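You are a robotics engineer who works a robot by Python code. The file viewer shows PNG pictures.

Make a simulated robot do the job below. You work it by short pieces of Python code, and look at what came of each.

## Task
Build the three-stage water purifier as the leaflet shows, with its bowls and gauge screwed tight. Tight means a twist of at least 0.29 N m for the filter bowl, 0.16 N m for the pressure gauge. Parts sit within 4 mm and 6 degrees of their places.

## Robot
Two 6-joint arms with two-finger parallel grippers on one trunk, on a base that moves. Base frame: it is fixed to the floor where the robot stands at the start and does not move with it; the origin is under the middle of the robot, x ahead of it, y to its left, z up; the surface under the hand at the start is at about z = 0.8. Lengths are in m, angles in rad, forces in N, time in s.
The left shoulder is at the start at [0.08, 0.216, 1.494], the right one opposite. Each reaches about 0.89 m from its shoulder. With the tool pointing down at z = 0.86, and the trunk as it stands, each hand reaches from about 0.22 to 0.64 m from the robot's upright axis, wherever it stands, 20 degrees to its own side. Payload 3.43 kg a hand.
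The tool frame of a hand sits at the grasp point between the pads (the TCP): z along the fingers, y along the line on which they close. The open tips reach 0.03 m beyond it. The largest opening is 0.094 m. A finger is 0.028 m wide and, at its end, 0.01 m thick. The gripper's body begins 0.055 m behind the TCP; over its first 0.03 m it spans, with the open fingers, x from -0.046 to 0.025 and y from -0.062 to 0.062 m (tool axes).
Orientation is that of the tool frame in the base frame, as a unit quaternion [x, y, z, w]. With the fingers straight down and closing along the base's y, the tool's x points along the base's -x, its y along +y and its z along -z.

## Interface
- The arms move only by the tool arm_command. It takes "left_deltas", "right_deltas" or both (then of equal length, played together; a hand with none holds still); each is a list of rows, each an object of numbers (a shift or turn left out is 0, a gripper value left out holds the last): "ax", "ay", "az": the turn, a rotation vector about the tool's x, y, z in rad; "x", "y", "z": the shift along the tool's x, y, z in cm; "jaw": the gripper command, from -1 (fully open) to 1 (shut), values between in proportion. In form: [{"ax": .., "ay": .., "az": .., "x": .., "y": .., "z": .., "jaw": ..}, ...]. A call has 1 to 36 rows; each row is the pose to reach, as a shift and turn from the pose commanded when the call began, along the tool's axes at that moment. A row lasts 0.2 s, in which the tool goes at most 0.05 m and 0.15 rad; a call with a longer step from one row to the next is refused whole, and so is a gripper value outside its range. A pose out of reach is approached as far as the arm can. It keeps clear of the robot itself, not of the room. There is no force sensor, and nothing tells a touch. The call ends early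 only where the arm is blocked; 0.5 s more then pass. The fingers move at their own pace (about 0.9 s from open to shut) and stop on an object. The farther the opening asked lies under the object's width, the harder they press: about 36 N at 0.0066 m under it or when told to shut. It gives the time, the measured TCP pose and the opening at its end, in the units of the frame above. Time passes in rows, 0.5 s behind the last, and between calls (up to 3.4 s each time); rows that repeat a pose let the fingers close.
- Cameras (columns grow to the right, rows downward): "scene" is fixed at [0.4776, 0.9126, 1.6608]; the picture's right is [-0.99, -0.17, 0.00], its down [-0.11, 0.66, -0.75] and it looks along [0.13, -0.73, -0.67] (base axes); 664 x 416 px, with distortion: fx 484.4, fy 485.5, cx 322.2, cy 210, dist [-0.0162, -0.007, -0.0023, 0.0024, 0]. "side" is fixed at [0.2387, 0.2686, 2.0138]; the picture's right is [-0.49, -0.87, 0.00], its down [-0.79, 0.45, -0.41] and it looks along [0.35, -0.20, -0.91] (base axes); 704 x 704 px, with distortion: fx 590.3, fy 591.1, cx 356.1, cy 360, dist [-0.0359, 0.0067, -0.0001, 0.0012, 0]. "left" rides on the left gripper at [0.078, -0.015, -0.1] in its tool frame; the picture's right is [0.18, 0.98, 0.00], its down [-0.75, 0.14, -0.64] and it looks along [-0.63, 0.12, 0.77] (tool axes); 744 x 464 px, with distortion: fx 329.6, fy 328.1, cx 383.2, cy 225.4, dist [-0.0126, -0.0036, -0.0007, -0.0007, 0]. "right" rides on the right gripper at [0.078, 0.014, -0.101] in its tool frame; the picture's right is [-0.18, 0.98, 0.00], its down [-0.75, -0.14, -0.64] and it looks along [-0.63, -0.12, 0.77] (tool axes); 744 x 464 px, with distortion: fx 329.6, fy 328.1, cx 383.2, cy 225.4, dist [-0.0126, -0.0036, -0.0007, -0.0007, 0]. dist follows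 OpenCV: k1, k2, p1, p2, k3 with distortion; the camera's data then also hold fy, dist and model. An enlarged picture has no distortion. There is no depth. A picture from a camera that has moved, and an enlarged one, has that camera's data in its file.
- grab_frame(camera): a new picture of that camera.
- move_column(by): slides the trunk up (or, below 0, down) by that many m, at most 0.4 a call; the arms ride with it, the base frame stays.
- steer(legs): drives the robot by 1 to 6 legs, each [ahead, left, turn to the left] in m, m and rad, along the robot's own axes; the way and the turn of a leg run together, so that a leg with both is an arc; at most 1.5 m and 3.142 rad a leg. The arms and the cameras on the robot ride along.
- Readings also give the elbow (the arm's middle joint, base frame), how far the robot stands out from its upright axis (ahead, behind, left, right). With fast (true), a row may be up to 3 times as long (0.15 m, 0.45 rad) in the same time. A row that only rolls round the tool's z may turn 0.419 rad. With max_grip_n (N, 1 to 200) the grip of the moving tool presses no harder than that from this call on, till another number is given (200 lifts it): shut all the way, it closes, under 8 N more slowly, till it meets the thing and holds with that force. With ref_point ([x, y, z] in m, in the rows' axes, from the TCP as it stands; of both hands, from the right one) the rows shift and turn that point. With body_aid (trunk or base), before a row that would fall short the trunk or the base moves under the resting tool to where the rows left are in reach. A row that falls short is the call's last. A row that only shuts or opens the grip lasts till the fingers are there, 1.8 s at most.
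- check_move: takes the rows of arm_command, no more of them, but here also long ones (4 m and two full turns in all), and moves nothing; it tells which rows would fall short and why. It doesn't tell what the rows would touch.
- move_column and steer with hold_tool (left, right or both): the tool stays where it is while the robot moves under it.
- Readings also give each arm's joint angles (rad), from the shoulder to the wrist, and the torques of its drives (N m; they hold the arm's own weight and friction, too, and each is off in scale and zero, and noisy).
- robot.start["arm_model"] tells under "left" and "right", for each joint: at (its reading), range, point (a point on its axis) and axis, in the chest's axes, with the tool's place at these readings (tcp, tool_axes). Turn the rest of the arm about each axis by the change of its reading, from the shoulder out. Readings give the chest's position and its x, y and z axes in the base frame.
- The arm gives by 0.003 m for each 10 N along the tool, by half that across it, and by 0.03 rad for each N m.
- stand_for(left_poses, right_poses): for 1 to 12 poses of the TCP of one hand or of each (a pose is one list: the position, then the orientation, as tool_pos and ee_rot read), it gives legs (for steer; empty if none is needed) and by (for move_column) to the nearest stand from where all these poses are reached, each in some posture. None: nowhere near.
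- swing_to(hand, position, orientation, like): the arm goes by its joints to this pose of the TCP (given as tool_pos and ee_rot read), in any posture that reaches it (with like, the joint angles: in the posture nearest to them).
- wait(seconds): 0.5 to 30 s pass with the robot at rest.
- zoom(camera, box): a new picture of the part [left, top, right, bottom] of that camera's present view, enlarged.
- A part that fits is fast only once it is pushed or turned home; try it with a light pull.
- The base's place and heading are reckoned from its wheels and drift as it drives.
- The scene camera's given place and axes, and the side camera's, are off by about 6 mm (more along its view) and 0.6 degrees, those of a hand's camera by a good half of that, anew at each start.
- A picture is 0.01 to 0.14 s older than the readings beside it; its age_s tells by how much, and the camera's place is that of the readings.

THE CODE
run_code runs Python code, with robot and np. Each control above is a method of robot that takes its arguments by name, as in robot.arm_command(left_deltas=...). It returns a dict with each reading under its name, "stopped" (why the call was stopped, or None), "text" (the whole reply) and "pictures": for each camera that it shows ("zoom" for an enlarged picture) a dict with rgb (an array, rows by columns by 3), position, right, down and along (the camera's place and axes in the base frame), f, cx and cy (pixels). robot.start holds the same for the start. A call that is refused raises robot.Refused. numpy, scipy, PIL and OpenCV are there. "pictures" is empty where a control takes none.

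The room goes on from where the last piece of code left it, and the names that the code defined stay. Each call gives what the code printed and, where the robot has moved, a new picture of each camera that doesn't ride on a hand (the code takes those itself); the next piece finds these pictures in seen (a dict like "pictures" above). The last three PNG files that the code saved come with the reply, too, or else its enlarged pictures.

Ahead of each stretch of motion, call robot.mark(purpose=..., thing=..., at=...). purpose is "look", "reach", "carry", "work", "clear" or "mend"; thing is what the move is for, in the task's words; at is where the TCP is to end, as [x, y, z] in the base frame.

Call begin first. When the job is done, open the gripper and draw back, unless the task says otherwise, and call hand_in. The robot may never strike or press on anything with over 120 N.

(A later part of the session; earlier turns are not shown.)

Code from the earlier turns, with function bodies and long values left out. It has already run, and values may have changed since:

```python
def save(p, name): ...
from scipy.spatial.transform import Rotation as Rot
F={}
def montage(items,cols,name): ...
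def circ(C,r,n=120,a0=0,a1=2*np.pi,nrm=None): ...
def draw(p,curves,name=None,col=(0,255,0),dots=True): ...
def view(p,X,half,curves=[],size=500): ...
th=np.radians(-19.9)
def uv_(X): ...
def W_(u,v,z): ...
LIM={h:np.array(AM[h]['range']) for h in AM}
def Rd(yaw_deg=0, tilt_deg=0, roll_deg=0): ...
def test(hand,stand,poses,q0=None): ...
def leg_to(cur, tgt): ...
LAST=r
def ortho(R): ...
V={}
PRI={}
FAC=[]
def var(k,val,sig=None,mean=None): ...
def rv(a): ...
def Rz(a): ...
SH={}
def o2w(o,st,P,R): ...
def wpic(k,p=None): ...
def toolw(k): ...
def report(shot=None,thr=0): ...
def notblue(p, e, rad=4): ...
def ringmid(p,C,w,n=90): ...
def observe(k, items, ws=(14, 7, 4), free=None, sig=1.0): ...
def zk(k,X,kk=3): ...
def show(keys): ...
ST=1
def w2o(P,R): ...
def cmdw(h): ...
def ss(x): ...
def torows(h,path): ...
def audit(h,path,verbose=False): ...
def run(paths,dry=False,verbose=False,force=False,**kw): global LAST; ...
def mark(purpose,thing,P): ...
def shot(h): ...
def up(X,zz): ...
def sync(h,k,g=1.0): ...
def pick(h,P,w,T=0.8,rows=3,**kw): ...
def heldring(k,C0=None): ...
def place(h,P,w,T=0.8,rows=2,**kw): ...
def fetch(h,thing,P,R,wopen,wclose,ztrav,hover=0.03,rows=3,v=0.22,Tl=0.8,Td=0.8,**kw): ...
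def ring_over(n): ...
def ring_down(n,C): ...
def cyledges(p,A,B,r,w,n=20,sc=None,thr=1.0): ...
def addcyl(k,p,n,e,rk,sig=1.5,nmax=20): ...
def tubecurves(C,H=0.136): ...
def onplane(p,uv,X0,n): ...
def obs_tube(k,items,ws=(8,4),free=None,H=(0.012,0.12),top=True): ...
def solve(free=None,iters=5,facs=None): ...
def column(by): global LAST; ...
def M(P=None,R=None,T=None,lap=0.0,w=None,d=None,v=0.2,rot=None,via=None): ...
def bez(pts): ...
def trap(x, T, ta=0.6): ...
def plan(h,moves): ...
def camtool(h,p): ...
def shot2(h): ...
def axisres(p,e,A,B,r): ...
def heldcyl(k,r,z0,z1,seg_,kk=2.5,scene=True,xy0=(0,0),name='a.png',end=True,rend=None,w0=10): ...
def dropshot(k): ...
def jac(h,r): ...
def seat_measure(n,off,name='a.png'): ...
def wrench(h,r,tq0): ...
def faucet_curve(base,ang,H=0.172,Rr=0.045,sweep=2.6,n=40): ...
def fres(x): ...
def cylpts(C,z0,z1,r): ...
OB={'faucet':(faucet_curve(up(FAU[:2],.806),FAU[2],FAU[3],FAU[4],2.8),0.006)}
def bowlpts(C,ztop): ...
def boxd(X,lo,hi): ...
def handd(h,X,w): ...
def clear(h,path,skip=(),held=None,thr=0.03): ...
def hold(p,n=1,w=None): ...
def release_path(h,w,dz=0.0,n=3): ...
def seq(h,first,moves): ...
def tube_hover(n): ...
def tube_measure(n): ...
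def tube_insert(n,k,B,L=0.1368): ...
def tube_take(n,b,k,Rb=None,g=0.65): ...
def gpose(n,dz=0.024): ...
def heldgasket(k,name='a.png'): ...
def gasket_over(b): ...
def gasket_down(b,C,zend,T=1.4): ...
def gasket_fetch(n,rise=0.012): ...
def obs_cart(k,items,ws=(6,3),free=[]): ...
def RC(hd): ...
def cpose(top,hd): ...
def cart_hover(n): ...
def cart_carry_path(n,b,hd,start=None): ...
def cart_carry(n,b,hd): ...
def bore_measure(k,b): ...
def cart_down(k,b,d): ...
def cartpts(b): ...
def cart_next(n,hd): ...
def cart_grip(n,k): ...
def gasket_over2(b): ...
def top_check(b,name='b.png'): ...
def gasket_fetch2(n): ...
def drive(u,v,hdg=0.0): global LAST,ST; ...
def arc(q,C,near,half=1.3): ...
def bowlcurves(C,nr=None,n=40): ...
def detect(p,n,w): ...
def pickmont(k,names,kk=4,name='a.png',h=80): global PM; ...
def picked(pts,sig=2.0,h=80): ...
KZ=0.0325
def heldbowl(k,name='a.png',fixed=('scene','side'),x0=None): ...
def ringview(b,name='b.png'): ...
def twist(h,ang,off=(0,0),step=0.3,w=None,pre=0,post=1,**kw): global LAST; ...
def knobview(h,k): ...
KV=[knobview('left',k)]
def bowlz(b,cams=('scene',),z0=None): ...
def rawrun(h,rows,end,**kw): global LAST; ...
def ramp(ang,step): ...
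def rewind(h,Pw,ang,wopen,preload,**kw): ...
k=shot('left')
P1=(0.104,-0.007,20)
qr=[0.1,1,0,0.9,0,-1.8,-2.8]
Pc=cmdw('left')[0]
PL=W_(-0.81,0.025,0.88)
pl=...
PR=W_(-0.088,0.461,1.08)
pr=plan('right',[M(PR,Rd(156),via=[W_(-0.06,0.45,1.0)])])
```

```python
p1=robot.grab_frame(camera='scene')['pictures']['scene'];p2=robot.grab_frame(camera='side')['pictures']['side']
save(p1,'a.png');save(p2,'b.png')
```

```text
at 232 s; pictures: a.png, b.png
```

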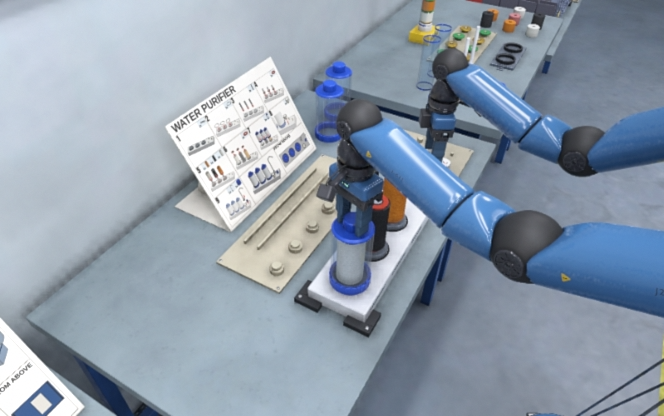

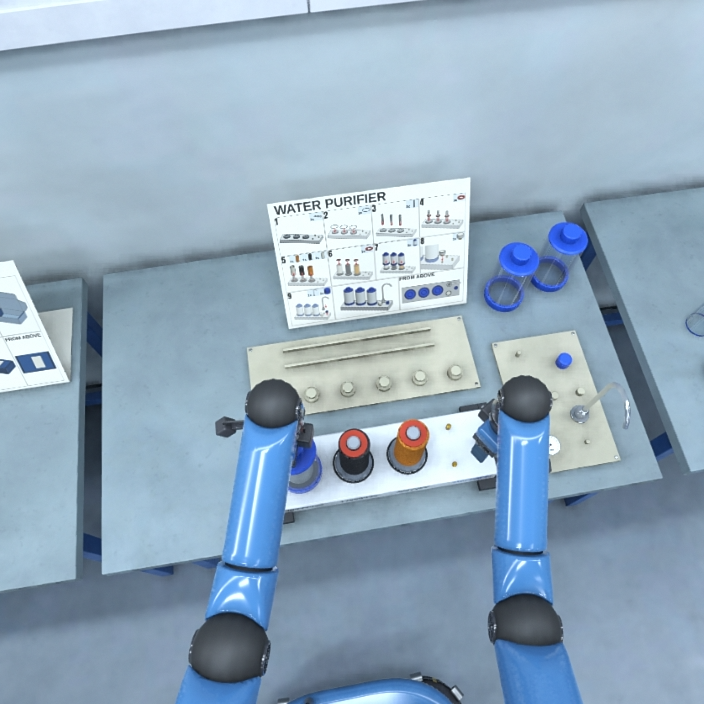

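```python
Pc,Rc_=cmdw('left')
def armR(R,dq1,tilt,az):
    # turn with the shoulder by dq1 and lean the fingers outward along azimuth az (deg from +v, left +)
    d=W_(-np.sin(np.radians(az)),np.cos(np.radians(az)),0); ax=np.cross([0,0,-1.],d)
    return rv(ax*np.radians(tilt))@Rz(dq1)@R
R2=armR(Rc_,0.95,25,45)
pl=seq('left',release_path('left',0.06,0.0005,3),[M(d=[0,0,.04],T=0.6),M(W_(-0.85,0.07,0.95),R2,lap=0.2,v=0.22,via=[Pc+W_(-0.2,0,0.04),W_(-0.78,0.22,1.0)])])
pr=plan('right',[M(W_(-0.088,0.461,1.08),Rd(156),via=[W_(-0.06,0.45,1.0)])])
run({'left':pl,'right':pr},dry=True,verbose=True)
clear('left',pl);clear('right',pr);print(LIM['left'])
```

```text
1 [-0.3982  0.423   1.0344] 0.06 [-0.31  0.99  0.    0.84 -0.   -1.83 -1.61] elb [-0.498  0.12   1.195]
2 [-0.3982  0.423   1.0344] 0.06 [-0.31  0.99  0.    0.84 -0.   -1.83 -1.61] elb [-0.498  0.12   1.195]
3 [-0.3982  0.423   1.0344] 0.06 [-0.31  0.99  0.    0.84 -0.   -1.83 -1.61] elb [-0.498  0.12   1.195]
4 [-0.3982  0.423   1.0446] 0.06 [-0.31  0.99  0.    0.86 -0.   -1.85 -1.61] elb [-0.498  0.121  1.197]
5 [-0.3982  0.423   1.0642] 0.06 [-0.31  1.01  0.    0.89 -0.   -1.9  -1.61] elb [-0.497  0.124  1.202]
6 [-0.402   0.4229  1.0744] 0.06 [-0.31  1.01  0.    0.92 -0.   -1.93 -1.61] elb [-0.499  0.125  1.203]
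7 [-0.4239  0.4218  1.0739] 0.06 [-0.28  0.97  0.    1.   -0.01 -1.95 -1.61] elb [-0.51   0.121  1.19 ]
8 [-0.4635  0.4159  1.0717] 0.06 [-0.22  0.9   0.    1.14 -0.03 -2.   -1.61] elb [-0.529  0.112  1.167]
9 [-0.5056  0.4041  1.0673] 0.06 [-0.17  0.82  0.    1.29 -0.05 -2.03 -1.61] elb [-0.55   0.098  1.142]
10 [-0.5459  0.3877  1.0613] 0.06 [-0.11  0.73  0.    1.43 -0.07 -2.06 -1.61] elb [-0.569  0.081  1.119]
11 [-0.5842  0.3674  1.054 ] 0.06 [-0.05  0.65  0.    1.56 -0.08 -2.08 -1.62] elb [-0.586  0.061  1.098]
12 [-0.6205  0.344   1.0456] 0.06 [ 0.02  0.57  0.    1.68 -0.09 -2.09 -1.62] elb [-0.6    0.038  1.078]
13 [-0.6547  0.3181  1.0362] 0.06 [ 0.08  0.48  0.    1.79 -0.1  -2.08 -1.62] elb [-0.613  0.013  1.06 ]
14 [-0.687   0.29    1.0262] 0.06 [ 0.15  0.4   0.    1.89 -0.11 -2.07 -1.63] elb [-0.622 -0.015  1.044]
15 [-0.7174  0.26    1.0156] 0.06 [ 0.22  0.32  0.    1.98 -0.11 -2.04 -1.63] elb [-0.628 -0.045  1.031]
16 [-0.7459  0.2285  1.0045] 0.06 [ 0.31  0.23  0.    2.06 -0.1  -2.   -1.64] elb [-0.631 -0.076  1.019]
17 [-0.7726  0.1955  0.9929] 0.06 [ 0.39  0.14  0.    2.13 -0.09 -1.95 -1.65] elb [-0.629 -0.107  1.01 ]
18 [-0.7974  0.1613  0.981 ] 0.06 [ 0.49  0.06  0.    2.19 -0.08 -1.89 -1.67] elb [-0.622 -0.137  1.004]
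19 [-0.8202  0.1257  0.9688] 0.06 [ 0.6  -0.03  0.    2.23 -0.05 -1.81 -1.69] elb [-0.61  -0.165  1.   ]
20 [-0.8391  0.0921  0.9574] 0.06 [ 0.71 -0.1   0.    2.26 -0.02 -1.74 -1.73] elb [-0.594 -0.187  0.999]
21 [-0.8484  0.0733  0.9511] 0.06 [ 0.77 -0.14  0.    2.27 -0.   -1.7  -1.75] elb [-0.584 -0.197  1.   ]
22 [-0.85  0.07  0.95] 0.06 [ 0.78 -0.14  0.    2.27 -0.   -1.69 -1.75] elb [-0.583 -0.199  1.   ]
left: 22 rows, step 0.044 m 0.074 rad, margin -0.08 j6 row 12, ikerr 0.0000, qend [ 0.78 -0.14  0.    2.27 -0.   -1.69 -1.75]
1 [-0.0344  0.3848  0.9899] 0.06 [ 0.22  0.75  0.    1.17  0.   -1.91 -0.76] elb [-0.105  0.085  1.123]
2 [-0.0359  0.3885  0.9906] 0.06 [ 0.22  0.76  0.    1.15  0.   -1.91 -0.82] elb [-0.106  0.087  1.126]
3 [-0.0387  0.3953  0.9922] 0.06 [ 0.21  0.78  0.    1.11  0.   -1.89 -0.93] elb [-0.107  0.093  1.132]
4 [-0.0419  0.4025  0.9944] 0.06 [ 0.2   0.8   0.    1.07  0.   -1.88 -1.05] elb [-0.108  0.099  1.139]
5 [-0.0451  0.4095  0.9972] 0.06 [ 0.2   0.83  0.    1.04  0.   -1.86 -1.17] elb [-0.109  0.104  1.146]
6 [-0.0485  0.4161  1.0007] 0.06 [ 0.19  0.85  0.    1.    0.   -1.85 -1.3 ] elb [-0.11   0.11   1.153]
7 [-0.0519  0.4224  1.0047] 0.06 [ 0.18  0.88  0.    0.97  0.   -1.84 -1.42] elb [-0.111  0.115  1.16 ]
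8 [-0.0553  0.4282  1.0093] 0.06 [ 0.17  0.9   0.    0.93  0.   -1.83 -1.54] elb [-0.113  0.12   1.168]
9 [-0.0587  0.4336  1.0145] 0.06 [ 0.17  0.92  0.    0.9   0.   -1.83 -1.66] elb [-0.114  0.125  1.175]
10 [-0.0621  0.4385  1.0202] 0.06 [ 0.16  0.95  0.    0.88  0.   -1.82 -1.79] elb [-0.116  0.129  1.182]
11 [-0.0655  0.4428  1.0262] 0.06 [ 0.16  0.97  0.    0.86  0.   -1.82 -1.91] elb [-0.117  0.133  1.188]
12 [-0.0687  0.4467  1.0327] 0.06 [ 0.15  0.99  0.    0.84  0.   -1.82 -2.03] elb [-0.119  0.137  1.195]
13 [-0.0719  0.45    1.0395] 0.06 [ 0.14  1.    0.    0.82  0.   -1.83 -2.16] elb [-0.12  0.14  1.2 ]
14 [-0.0751  0.4529  1.0465] 0.06 [ 0.14  1.02  0.    0.81  0.   -1.83 -2.28] elb [-0.121  0.143  1.206]
15 [-0.0781  0.4553  1.0537] 0.06 [ 0.13  1.04  0.    0.8   0.   -1.84 -2.4 ] elb [-0.123  0.146  1.211]
16 [-0.081   0.4574  1.0611] 0.06 [ 0.13  1.05  0.    0.8   0.   -1.85 -2.53] elb [-0.124  0.148  1.215]
17 [-0.0839  0.4591  1.0686] 0.06 [ 0.12  1.06  0.    0.8   0.   -1.86 -2.65] elb [-0.126  0.15   1.22 ]
18 [-0.0864  0.4603  1.0755] 0.06 [ 0.12  1.07  0.    0.8  -0.   -1.87 -2.77] elb [-0.127  0.152  1.223]
19 [-0.0878  0.4609  1.0793] 0.06 [ 0.12  1.08  0.    0.8  -0.   -1.87 -2.83] elb [-0.127  0.152  1.225]
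20 [-0.088  0.461  1.08 ] 0.06 [ 0.12  1.08  0.    0.8  -0.   -1.88 -2.84] elb [-0.127  0.153  1.225]
21 [-0.088  0.461  1.08 ] 0.06 [ 0.12  1.08  0.    0.8  -0.   -1.88 -2.84] elb [-0.127  0.153  1.225]
22 [-0.088  0.461  1.08 ] 0.06 [ 0.12  1.08  0.    0.8  -0.   -1.88 -2.84] elb [-0.127  0.153  1.225]
right: 22 rows, step 0.008 m 0.129 rad, margin 0.09 j6 row 1, ikerr 0.0000, qend [ 0.12  1.08  0.    0.8  -0.   -1.88 -2.84]
CHECK left hand would fall short: row 9, 10, 11, 12, 13, 14, 15, 16, 17, 18, 19, 20, 21, 22 (row 9: joint 5 at its end (1 is at the shoulder); short by 0.023 m and 0.035 rad; another posture of the arm reaches the last pose; with body_aid the robot looks for a place from which the rows are in reach)
clear left M1/tip 3mm@1; M1/finger 9mm@1
clear right 
[[-1.8675  1.8675]
 [-1.1519  2.1642]
 [ 0.      0.    ]
 [ 0.0349  2.5656]
 [-2.8623  2.8623]
 [-2.0071  2.0071]
 [-3.002   3.002 ]]
at 232 s; pictures: scene, side
```

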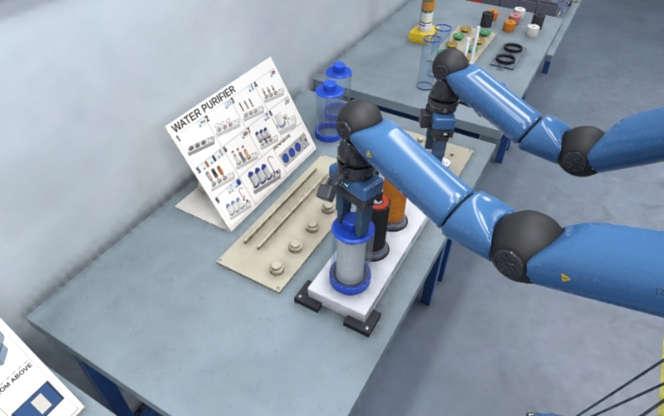

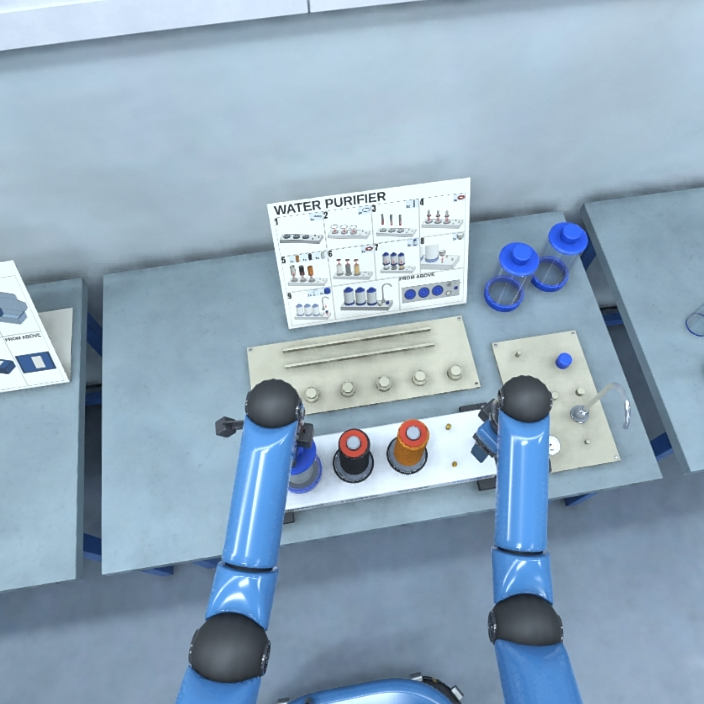

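```python
R1=armR(Rc_,0.25,22,0)
R2=armR(Rc_,0.95,30,45)
pl=seq('left',release_path('left',0.06,0.0005,3),[M(d=[0,0,.04],T=0.6),M(W_(-0.85,0.07,0.95),lap=0.2,v=0.22,via=[Pc+W_(-0.22,0,0.04),W_(-0.78,0.24,0.99)],T=3.4),M(R=R1,lap=3.2,T=1.4),M(R=R2,lap=2.4,T=2.4)])
run({'left':pl,'right':pr},dry=True,verbose=False)
audit('left',pl,True)
clear('left',pl,thr=0.05);
# sweep of both arms during the drive
def sweep(stand1,paths,n=12):
    c0=np.array(LAST['chest position']); A0=ortho(np.array(LAST['chest axes']).T); h0=np.arctan2(A0[1,0],A0[0,0])
    o=V['odo%d'%ST]; cw,_=o2w(o,ST,c0,np.eye(3)); hw=h0+o[5]
    T=W_(stand1[0],stand1[1],0); leg=leg_to((cw[0],cw[1],hw),(T[0],T[1],th+np.radians(stand1[2]))); print('leg',leg)
    out={}
    for h,(P,R,w) in paths.items():
        x=np.array([cw[0],cw[1],0.]); hh=hw; res={}; loc=Rz(-hw)@(P-x); Rl=Rz(-hw)@R; tr=[]
        for i in range(n*10):
            hh+=leg[2]/(n*20); x=x+Rz(hh)@np.r_[leg[:2],0]/(n*10); hh+=leg[2]/(n*20)
            if i%10==9:
                p=x+Rz(hh)@loc; r=Rz(hh)@Rl; tr.append(uv_(p).round(3)); 
                for nm,(X,rad) in OB.items():
                    for part,v in handd(h,(X-p)@r,w).items():
                        m=v.min()-rad
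                        if m<res.get((nm,part),(0.08,))[0]: res[nm,part]=(m,i//10)
        print(h,[tuple(t[:2]) for t in tr[::3]+tr[-1:]],'; '.join(f'{n_}/{p} {m*1000:.0f}mm@{i}' for (n_,p),(m,i) in sorted(res.items(),key=lambda a:a[1][0])))
    print('base end',uv_(x))
sweep((0.104,-0.007,20),{'left':pl[-1],'right':pr[-1]})
```

```text
left: 22 rows, step 0.044 m 0.114 rad, margin 0.02 j6 row 9, ikerr 0.0000, qend [ 0.78 -0.2   0.    2.29 -0.   -1.57 -1.75]
right: 22 rows, step 0.008 m 0.129 rad, margin 0.09 j6 row 1, ikerr 0.0000, qend [ 0.12  1.08  0.    0.8  -0.   -1.88 -2.84]
CHECK every row is in reach
1 [-0.3982  0.423   1.0344] 0.06 [-0.31  0.99  0.    0.84 -0.   -1.83 -1.61] elb [-0.498  0.12   1.195]
2 [-0.3982  0.423   1.0344] 0.06 [-0.31  0.99  0.    0.84 -0.   -1.83 -1.61] elb [-0.498  0.12   1.195]
3 [-0.3982  0.423   1.0344] 0.06 [-0.31  0.99  0.    0.84 -0.   -1.83 -1.61] elb [-0.498  0.12   1.195]
4 [-0.3982  0.423   1.0446] 0.06 [-0.31  0.99  0.    0.86 -0.   -1.85 -1.61] elb [-0.498  0.121  1.197]
5 [-0.3982  0.423   1.0642] 0.06 [-0.31  1.01  0.    0.89 -0.   -1.9  -1.61] elb [-0.497  0.124  1.202]
6 [-0.402   0.4229  1.0744] 0.06 [-0.31  1.02  0.    0.91 -0.   -1.93 -1.61] elb [-0.499  0.125  1.204]
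7 [-0.4242  0.4221  1.074 ] 0.06 [-0.27  0.98  0.    0.98 -0.   -1.95 -1.64] elb [-0.51   0.123  1.192]
8 [-0.4644  0.4173  1.0717] 0.06 [-0.22  0.89  0.    1.15 -0.01 -1.99 -1.67] elb [-0.532  0.111  1.165]
9 [-0.5074  0.4074  1.0673] 0.06 [-0.15  0.78  0.    1.35 -0.01 -1.99 -1.68] elb [-0.555  0.091  1.132]
10 [-0.5489  0.3929  1.0609] 0.06 [-0.08  0.67  0.    1.54 -0.01 -1.96 -1.68] elb [-0.576  0.065  1.102]
11 [-0.5883  0.3743  1.0529] 0.06 [-0.01  0.56  0.    1.7  -0.   -1.92 -1.69] elb [-0.594  0.035  1.076]
12 [-0.6256  0.352   1.0437] 0.06 [ 0.06  0.46  0.    1.81 -0.   -1.89 -1.69] elb [-0.607  0.007  1.056]
13 [-0.6606  0.3267  1.0335] 0.06 [ 0.12  0.39  0.    1.9  -0.01 -1.88 -1.68] elb [-0.617 -0.019  1.042]
14 [-0.6932  0.2986  1.0225] 0.06 [ 0.19  0.31  0.    1.98 -0.02 -1.87 -1.68] elb [-0.623 -0.045  1.03 ]
15 [-0.7235  0.2683  1.0111] 0.06 [ 0.26  0.23  0.    2.05 -0.03 -1.84 -1.68] elb [-0.626 -0.073  1.019]
16 [-0.7516  0.2359  0.9995] 0.06 [ 0.34  0.15  0.    2.11 -0.04 -1.81 -1.68] elb [-0.625 -0.102  1.011]
17 [-0.7774  0.2017  0.9878] 0.06 [ 0.42  0.07  0.    2.16 -0.04 -1.77 -1.68] elb [-0.62  -0.131  1.005]
18 [-0.801   0.1659  0.9764] 0.06 [ 0.51 -0.01  0.    2.21 -0.04 -1.72 -1.69] elb [-0.611 -0.159  1.001]
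19 [-0.8224  0.1286  0.9653] 0.06 [ 0.61 -0.09  0.    2.25 -0.03 -1.66 -1.71] elb [-0.597 -0.184  0.999]
20 [-0.8399  0.0933  0.9557] 0.06 [ 0.71 -0.16  0.    2.28 -0.01 -1.61 -1.73] elb [-0.58  -0.203  1.   ]
21 [-0.8486  0.0735  0.9508] 0.06 [ 0.77 -0.19  0.    2.29 -0.   -1.57 -1.75] elb [-0.57  -0.212  1.001]
22 [-0.85  0.07  0.95] 0.06 [ 0.78 -0.2   0.    2.29 -0.   -1.57 -1.75] elb [-0.568 -0.213  1.001]
left: 22 rows, step 0.044 m 0.114 rad, margin 0.02 j6 row 9, ikerr 0.0000, qend [ 0.78 -0.2   0.    2.29 -0.   -1.57 -1.75]
clear left M1/tip 3mm@1; M1/finger 9mm@1
leg [0.171137335938579, -0.5240682032224439, 0.3504796660093397]
left [(np.float64(-0.816), np.float64(0.071)), (np.float64(-0.715), np.float64(0.08)), (np.float64(-0.615), np.float64(0.097)), (np.float64(-0.516), np.float64(0.124)), (np.float64(-0.452), np.float64(0.146))] 
right [(np.float64(-0.066), np.float64(0.484)), (np.float64(-0.004), np.float64(0.557)), (np.float64(0.052), np.float64(0.635)), (np.float64(0.101), np.float64(0.718)), (np.float64(0.129), np.float64(0.775))] bR1/tip 71mm@10
base end [ 0.104 -0.007  0.   ]
at 232 s; pictures: scene, side
```

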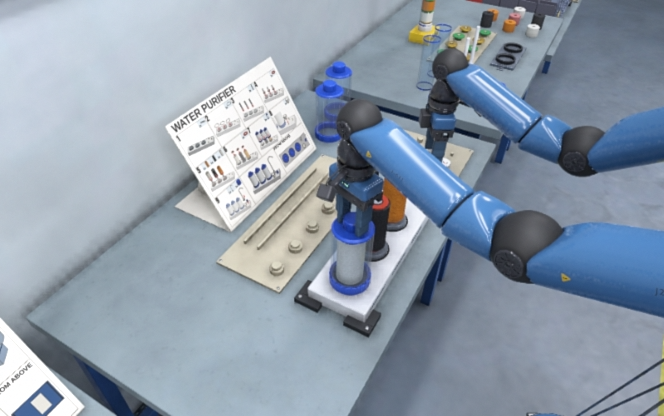

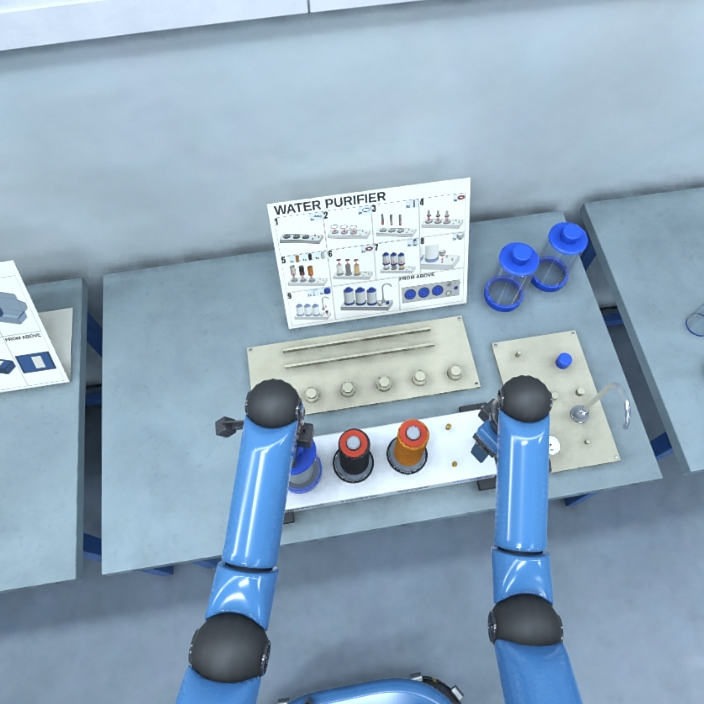

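```python
pl=seq('left',release_path('left',0.06,0.0005,3),[M(d=[0,0,.04],T=0.6),M(W_(-0.85,0.07,0.95),lap=0.2,v=0.22,via=[Pc+W_(-0.22,0.03,0.04),W_(-0.78,0.24,0.99)],T=3.4),M(R=R1,lap=3.4,T=1.4),M(R=R2,lap=2.4,T=2.4)])
audit('left',pl); clear('left',pl,thr=0.05)
mark('clear','filter bowl',pl[-1][0])
run({'left':pl,'right':pr})
print(LAST['left_joint angles'],LAST['right_joint angles'])
z=bowlz('B1')
```

```text
left: 22 rows, step 0.045 m 0.114 rad, margin 0.08 j6 row 7, ikerr 0.0000, qend [ 0.78 -0.2   0.    2.29 -0.   -1.57 -1.75]
clear left M1/tip 3mm@1; M1/finger 9mm@1
left: 22 rows, step 0.045 m 0.114 rad, margin 0.08 j6 row 7, ikerr 0.0000, qend [ 0.78 -0.2   0.    2.29 -0.   -1.57 -1.75]
right: 22 rows, step 0.008 m 0.129 rad, margin 0.09 j6 row 1, ikerr 0.0000, qend [ 0.12  1.08  0.    0.8  -0.   -1.88 -2.84]
t=236.6 left err mm(uvz) [-3.2  1.9 -3.9] mrad [-1.2 -2.   1.2] w 0.0594 tq [-0.1, 7.29, 0.79, 8.08, 0.03, 0.51, 0.17] chest z 1.3633
t=236.6 right err mm(uvz) [-1.2 -0.9 -0.8] mrad [ 4.  -4.7 -1.2] w 0.0602 tq [-0.24, 23.0, 0.16, 7.21, -0.07, 0.06, 0.0] chest z 1.3633
[0.789, -0.194, 0.0, 2.276, 0.002, -1.557, -1.754] [0.115, 1.075, 0.0, 0.803, 0.005, -1.876, -2.836]
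ring bottom vs boss top, mm -9.93 [60] 0.19
at 237 s; pictures: scene, side, 602_zoom.png
```

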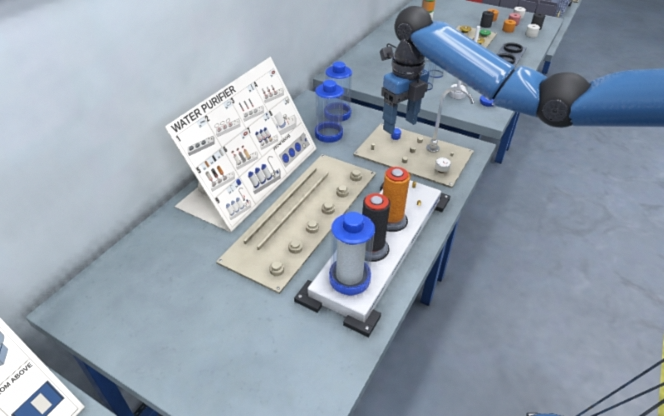

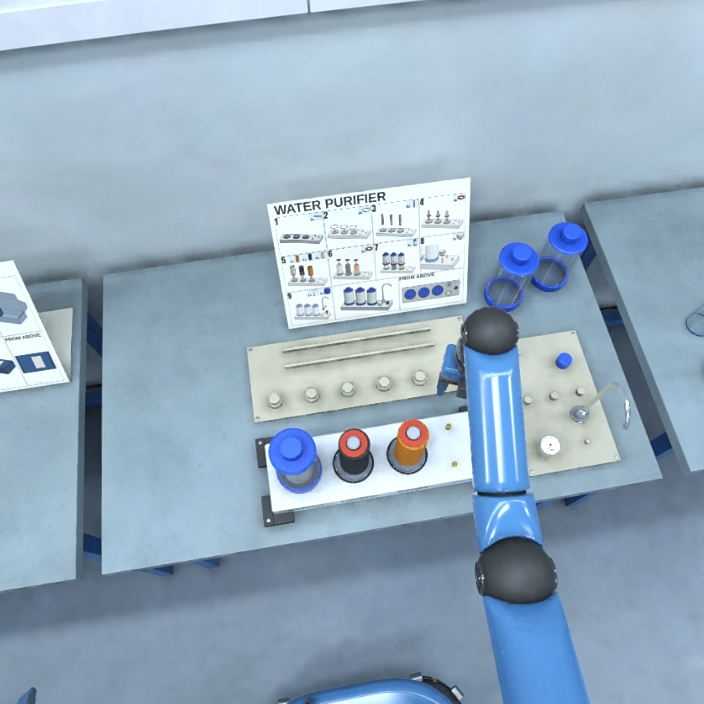

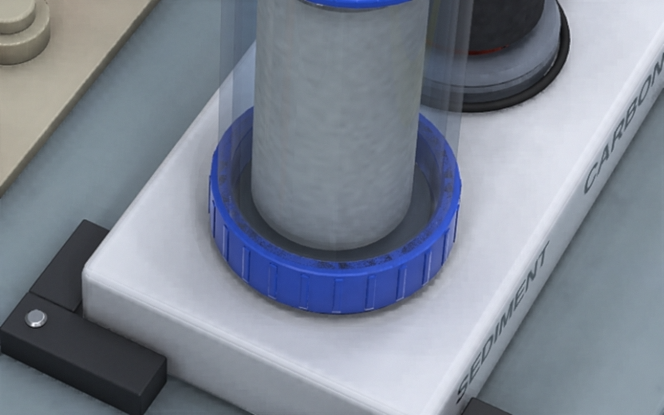

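```python
k=shot('right'); print(k); save(SH[k]['pic'],'a.png')
pickmont(k,['p_fau','p_cap','p_gau'],6,'b.png',h=120)
```

```text
sh61
at 237 s; pictures: a.png, b.png
```

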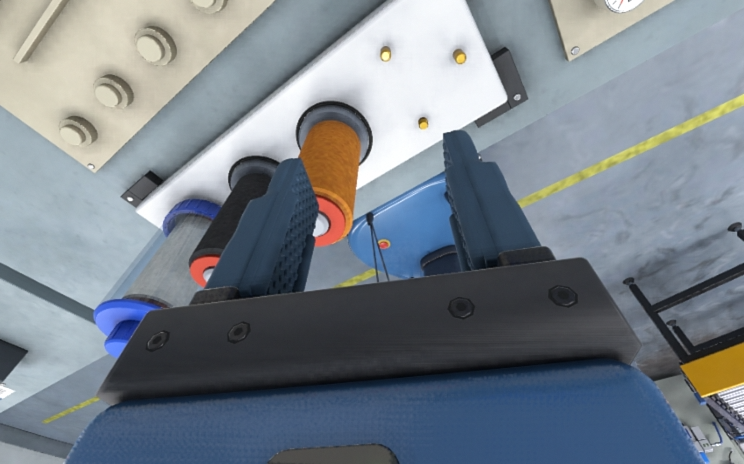

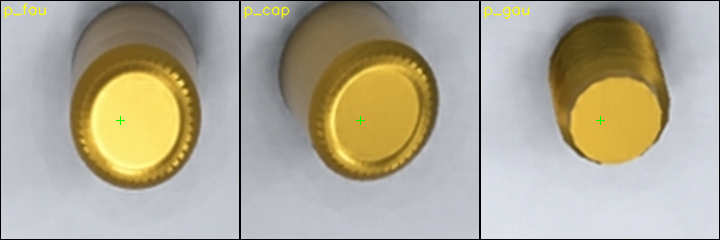

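```python
picked([(135,120),(377,120),(617,120)],sig=2.0,h=120)
observe(k,[('B3',zk(k,V['B3'],3))],ws=(6,4))
solve([k,'p_fau','p_cap','p_gau'],4); show([k,'p_fau','p_cap','p_gau']); report(k)
mark('reach','filter bowl',up(V['WR1'],1.08))
drive(0.104,-0.007,20)
```

```text
sh61 [ 0.0004  0.0012  0.0008  0.0014 -0.0007 -0.0005] None
p_fau [ 0.4629 -0.0794  0.8552] [0.0005 0.0005 0.0005]
p_cap [ 0.4061 -0.1166  0.8564] [0.0005 0.0006 0.0009]
p_gau [ 0.3912 -0.0475  0.8517] [0.0005 0.0006 0.0008]
sh61/p_fau:1.6 sh61/p_cap:0.3 sh61/p_gau:0.5 sh61/B3:0.6
leg [0.17245598979964485, -0.5234190619979514, 0.3504228659753588]
t: 240.3
left_tool_pos: [0.2938, 0.385, 0.9476]
left_ee_rot: [0.441, 0.859, 0.249, 0.075]
left_gripper_width: 0.0594
left_joint angles: [0.789, -0.194, 0.0, 2.278, 0.002, -1.559, -1.754]
left_joint torques: [0.23, 6.77, 0.75, 8.56, 0.04, 0.6, 0.15]
left_elbow: [0.0191, 0.0984, 1.0029]
right_tool_pos: [0.698, -0.372, 1.0791]
right_ee_rot: [0.98, -0.199, 0.0, -0.003]
right_gripper_width: 0.0602
right_joint angles: [0.115, 1.075, 0.0, 0.803, 0.005, -1.876, -2.836]
right_joint torques: [-0.41, 23.08, 0.29, 7.14, -0.01, 0.0, 0.03]
right_elbow: [0.3858, -0.3395, 1.2217]
trunk travel left (down, up): [-0.695, 0.145]
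robot x, y, heading: [-0.0337, -0.0938, 0.018]
stands out: [0.818, 0.384, 0.513, 0.36]
chest position: [-0.0338, -0.0955, 1.363]
chest axes: [[0.9998, 0.0194, -0.0007], [-0.0194, 0.9998, 0.0008], [0.0007, -0.0008, 1.0]]
left err [-2.5  0.5 -2.8] [-0.457   0.1452  0.9501]
right err [ 0.6 -0.9 -1.5] [0.1217 0.7765 1.0803]
at 240 s; pictures: scene, side, 608_zoom.png
```

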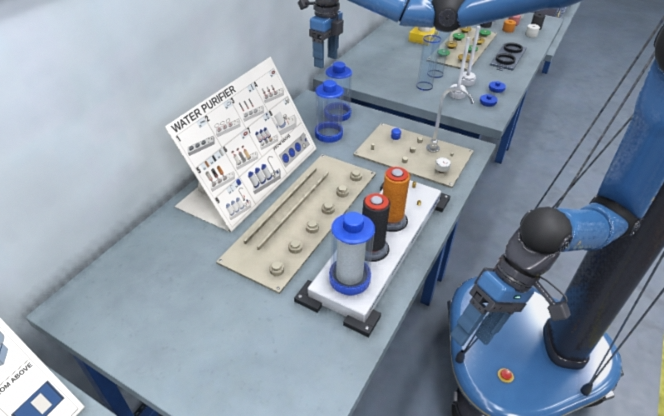

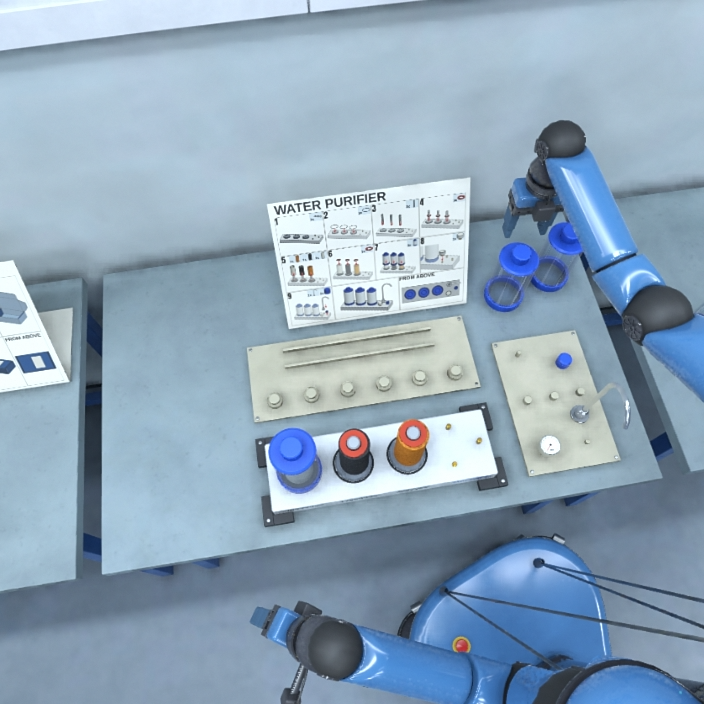

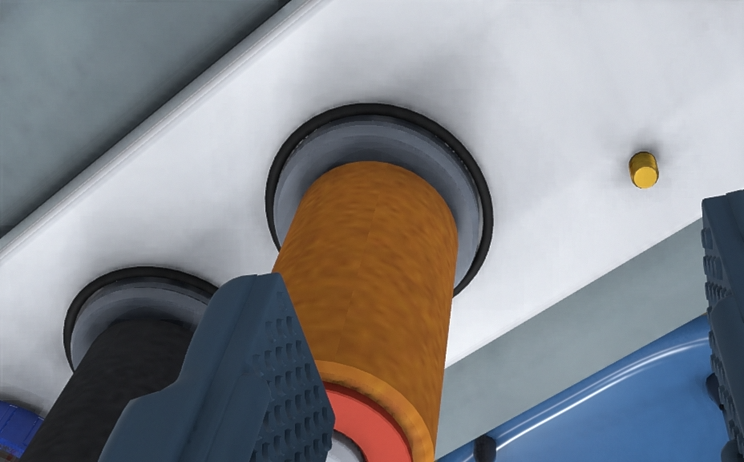

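```python
k=shot2('right'); kl=shot2('left'); print(k,kl)
q=wpic(k); T=V['Tw']; print(T)
draw(q,[circ(V[b],T[0],30) for b in('WR1','WR2')]+[circ(V[b]+[0,0,T[5]],T[4],30) for b in('WR1','WR2')]+[V[n][None] for n in('p_fau','p_cap','p_gau','t2a','t2b','peg1','peg2','c1','c2','c3','c4')],'a.png')
q=wpic(kl); draw(q,[V[n][None] for n in('t1a','t1b','t1c','t1d','c1','c2','c3','c4')],'b.png')
for n in ('t1a','t1b','t1c','t1d','t2a','t2b','peg1','peg2','c1','c2','c3','c4'): print(n,uv_(V[n]))
```

```text
sh62 sh63
[ 0.038   0.0424 -0.0045 -0.0064  0.045  -0.1591]
t1a [-0.4739  0.7257  0.8085]
t1b [-0.4747  0.5617  0.8087]
t1c [0.0104 0.7241 0.808 ]
t1d [0.0096 0.5598 0.8081]
t2a [0.076  0.644  0.8077]
t2b [0.075  0.3496 0.8077]
peg1 [0.1178 0.6115 0.8237]
peg2 [0.2078 0.3915 0.8149]
c1 [-0.4741  0.5051  0.815 ]
c2 [-0.4747  0.3428  0.8149]
c3 [0.0083 0.5027 0.8159]
c4 [0.0077 0.3408 0.8151]
at 240 s; pictures: a.png, b.png
```

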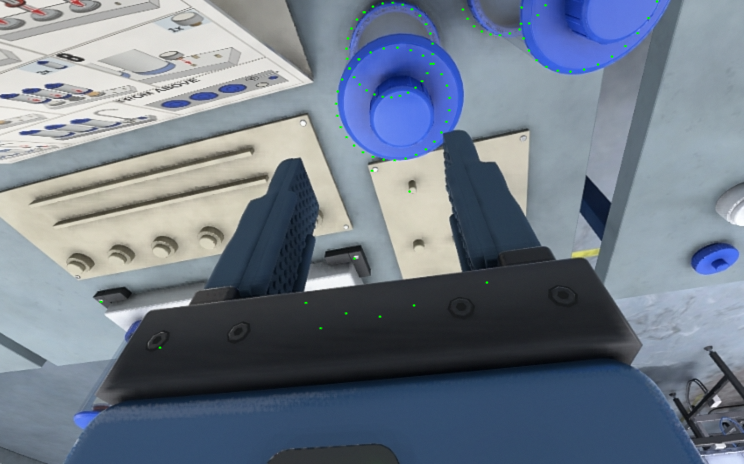

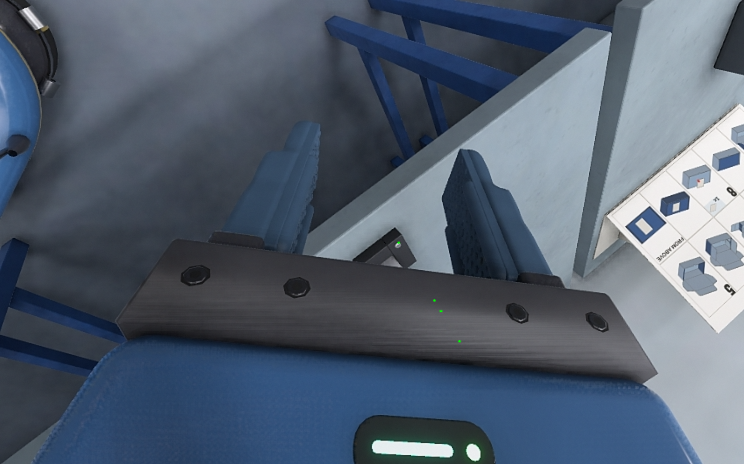

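```python
pickmont(k,['t1c','t1d','t2a','t1b','c3','c1','peg1'],4,'a.png')
PM1=list(PM)
pickmont(kl,['c2'],4,'b.png'); PM2=list(PM)
print([f[2] for f in FAC if f[2][1]=='peg1'])
```

```text
[('side', 'peg1'), ('sh1', 'peg1')]
at 240 s; pictures: a.png, b.png
```

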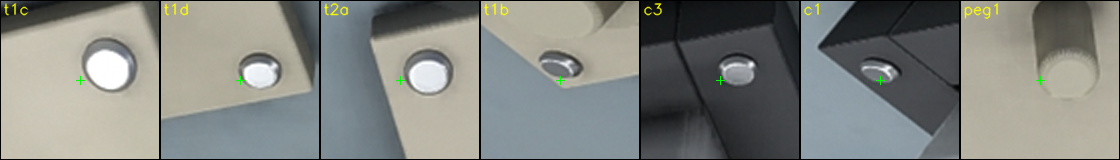

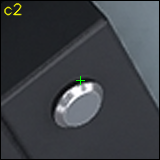

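```python
PM=PM1; picked([(110,68),(260,74),(428,76),(559,68),(738,74),(879,73),(1069,77)],sig=2.0)
PM=PM2; picked([(80,106)],sig=3.0)
solve([k,kl,'odo%d'%ST],5); show([k,kl,'odo%d'%ST]); report(k); report(kl)
observe(k,[('WR1',zk(k,V['WR1']-[0,0,.03],2)),('WR2',SH[k]['pic'])],ws=(8,4,3),free=[k,'odo%d'%ST,'WR1','WR2'])
solve(); show([k,kl,'odo%d'%ST,'WR1','WR2']); report(k); report(kl)
print('cmd',uv_(cmdw('right')[0]),'cam',uv_(toolw(k)[0]),'WR1',uv_(V['WR1']),'WR2',uv_(V['WR2']))
q=wpic(k,zk(k,V['WR1']-[0,0,.0],2.5)); draw(q,[circ(V[b],T[0],30) for b in('WR1',)]+[circ(V['WR1']+[0,0,.0175],.02,30)]+[circ(V[b]+[0,0,T[5]],T[4],30) for b in('WR1',)],'a.png')
print(Rot.from_matrix(toolw(k)[1]@Rd(176).T).as_rotvec())
```

```text
sh62 [ 0.0001  0.0002 -0.0003 -0.0005  0.0002  0.0005] None
sh63 [-0.0001 -0.0002 -0.0001  0.0002 -0.0001  0.0002] None
odo4 [-0.0066  0.0019 -0.0001 -0.      0.0001 -0.0063] None
sh62/t1c:0.2 sh62/t1d:0.1 sh62/t2a:0.3 sh62/t1b:0.1 sh62/c3:0.3 sh62/c1:0.3 sh62/peg1:0.3
sh63/c2:0.1
sh62 [ 0.0001  0.0003 -0.0005  0.0007  0.0028  0.0004] None
sh63 [-0.0001 -0.0003 -0.      0.0001 -0.0002  0.0002] None
odo4 [-0.0074  0.003  -0.0001 -0.     -0.0001 -0.0074] None
WR1 [ 0.6805 -0.3846  0.9595] None
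WR2 [ 0.6714 -0.5105  0.9594] None
sh62/t1c:0.1 sh62/t1d:0.2 sh62/t2a:0.1 sh62/t1b:0.2 sh62/c3:0.3 sh62/c1:0.1 sh62/peg1:0.0 sh62/WR1:0.1 sh62/WR1:0.2 sh62/WR1:1.2 sh62/WR2:0.1 sh62/WR2:0.2 sh62/WR2:0.6
sh63/c2:0.2
cmd [0.1164 0.7752 1.0803] cam [0.1167 0.7762 1.0792] WR1 [0.1301 0.7708 0.9595] WR2 [0.2515 0.8051 0.9594]
[ 0.0052 -0.0057  0.0095]
at 240 s; pictures: a.png
```

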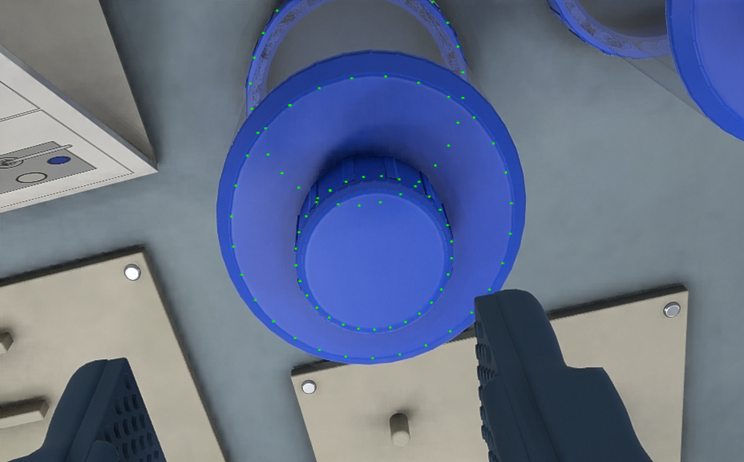

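```python
G=V['WR1']+[0,0,KZ]
pr=hold(plan('right',[M(G,Rd(176),via=[up(G,1.06),up(G,1.03)],T=1.4)]),1)
clear('right',pr,thr=0.06)
mark('reach','filter bowl',G)
run({'right':pr})
k=shot('right'); observe(k,[('WR1',zk(k,V['WR1'],1.6))],ws=(8,4,3),free=[k]); report(k)
P,R=toolw(k); print('lid in tool',R.T@(V['WR1']-P),'rot',Rot.from_matrix(R@Rd(176).T).as_rotvec())
C,nr=heldbowl(k,x0=np.r_[V['WR1'],0,0])
```

```text
clear right bR1/tip 4mm@7; bR1/finger 10mm@7; bR2/finger 38mm@7; bR2/tip 38mm@7; bR1/mount 51mm@7
right: 8 rows, step 0.023 m 0.003 rad, margin 0.13 j6 row 1, ikerr 0.0000, qend [ 0.13  1.    0.    0.69 -0.   -1.69 -2.85]
t=242.0 right err mm(uvz) [-1.7 -0.6  0. ] mrad [ 4.5 -0.3  0.5] w 0.0602 tq [-0.23, 22.67, 0.3, 7.77, -0.14, -0.11, 0.03] chest z 1.3644
sh64/WR1:0.1 sh64/WR1:0.1 sh64/WR1:1.2
lid in tool [-0.0005  0.0017  0.032 ] rot [ 0.0049 -0.0008  0.001 ]
lid in tool [-0.0005  0.0017  0.032 ] tilt(uv) [ 0. -0.] [('sh6', 28, 27), ('sh6', 37, 34), ('sh6', 16, 10), ('sce', 22, 21), ('sce', 40, 40), ('sce', 40, 40), ('sid', 7, 7), ('sid', 39, 39), ('sid', 40, 40)]
at 242 s; pictures: scene, side, a.png
```

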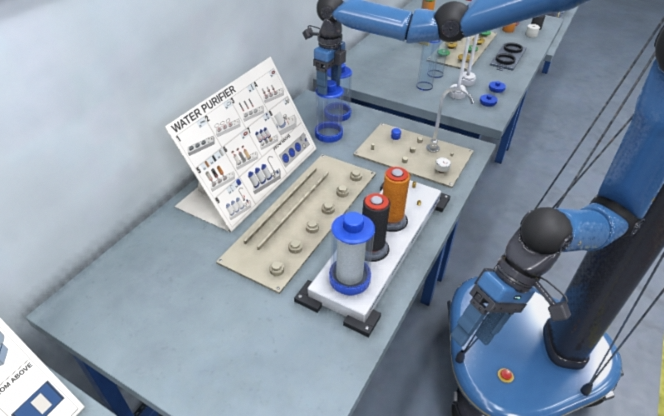

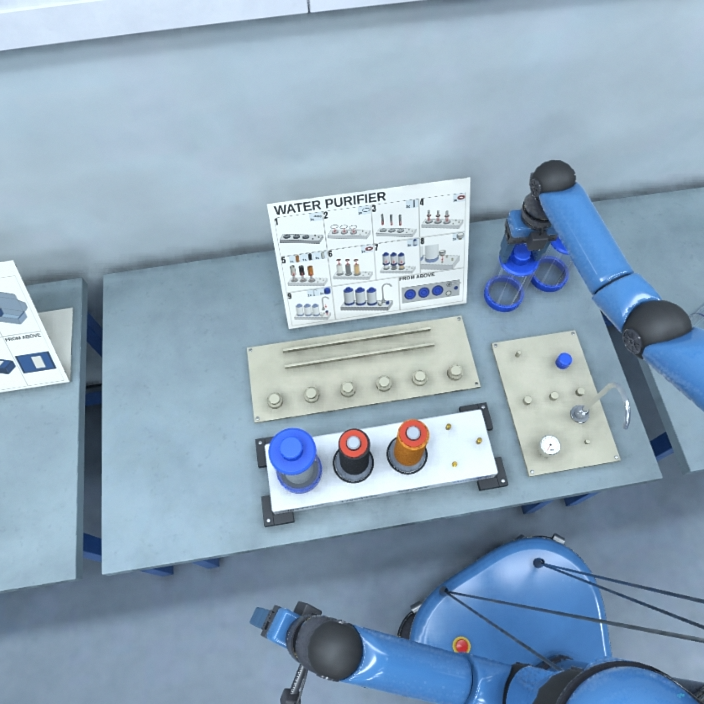

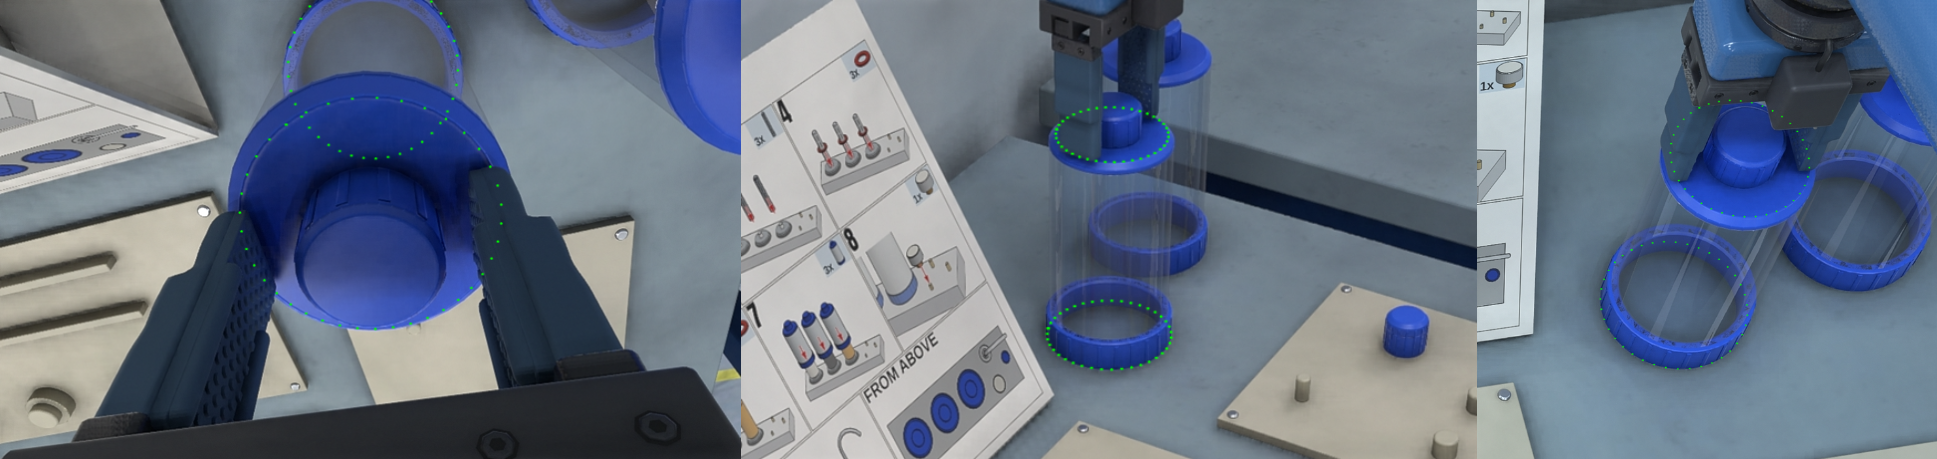

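```python
P,R=cmdw('right'); G2=P+R@np.array([-0.0003,0.0009,0])
first=[(G2,R,0.06)]+[(G2,R,0.0)]*3
pr=seq('right',first,[M(d=[0,0,0.067],T=1.0)])
mark('carry','filter bowl',up(V['B2'],1.04))
run({'right':first},max_grip_n=16)
print(LAST['right_gripper_width'])
if abs(LAST['right_gripper_width']-0.04)<0.003:
    run({'right':plan('right',[M(d=[0,0,0.067],T=1.0)])})
    OB.pop('bR1')
    k=shot('right'); observe(k,[('WR2',SH[k]['pic'])],ws=(6,3),free=[k]); C,nr=heldbowl(k)
```

```text
right: 4 rows, step 0.001 m 0.000 rad, margin 0.16 j7 row 1, ikerr 0.0000, qend [ 0.13  0.99  0.    0.7   0.   -1.69 -2.85]
t=244.4 right err mm(uvz) [-1.7  0.3  0.2] mrad [ 2.4 -1.1 -0.6] w 0.0391 tq [-0.82, 21.14, 0.28, 7.28, 0.06, -0.09, 0.03] chest z 1.3644
0.0391
right: 5 rows, step 0.020 m 0.000 rad, margin 0.14 j6 row 5, ikerr 0.0000, qend [ 0.13  1.02  0.    0.85 -0.   -1.87 -2.85]
t=245.9 right err mm(uvz) [ 0.6 -2.9 -1.9] mrad [5.6 0.6 1. ] w 0.0391 tq [-0.61, 24.54, 0.35, 8.08, -0.03, 0.09, -0.05] chest z 1.3644
lid in tool [-0.0005 -0.0003  0.0313] tilt(uv) [-0.0013  0.0001] [('sh6', 19, 17), ('sh6', 37, 24), ('sh6', 16, 11), ('sce', 16, 10), ('sce', 40, 29), ('sce', 39, 39), ('sid', 25, 21), ('sid', 40, 40), ('sid', 40, 40)]
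at 246 s; pictures: scene, side, a.png
```

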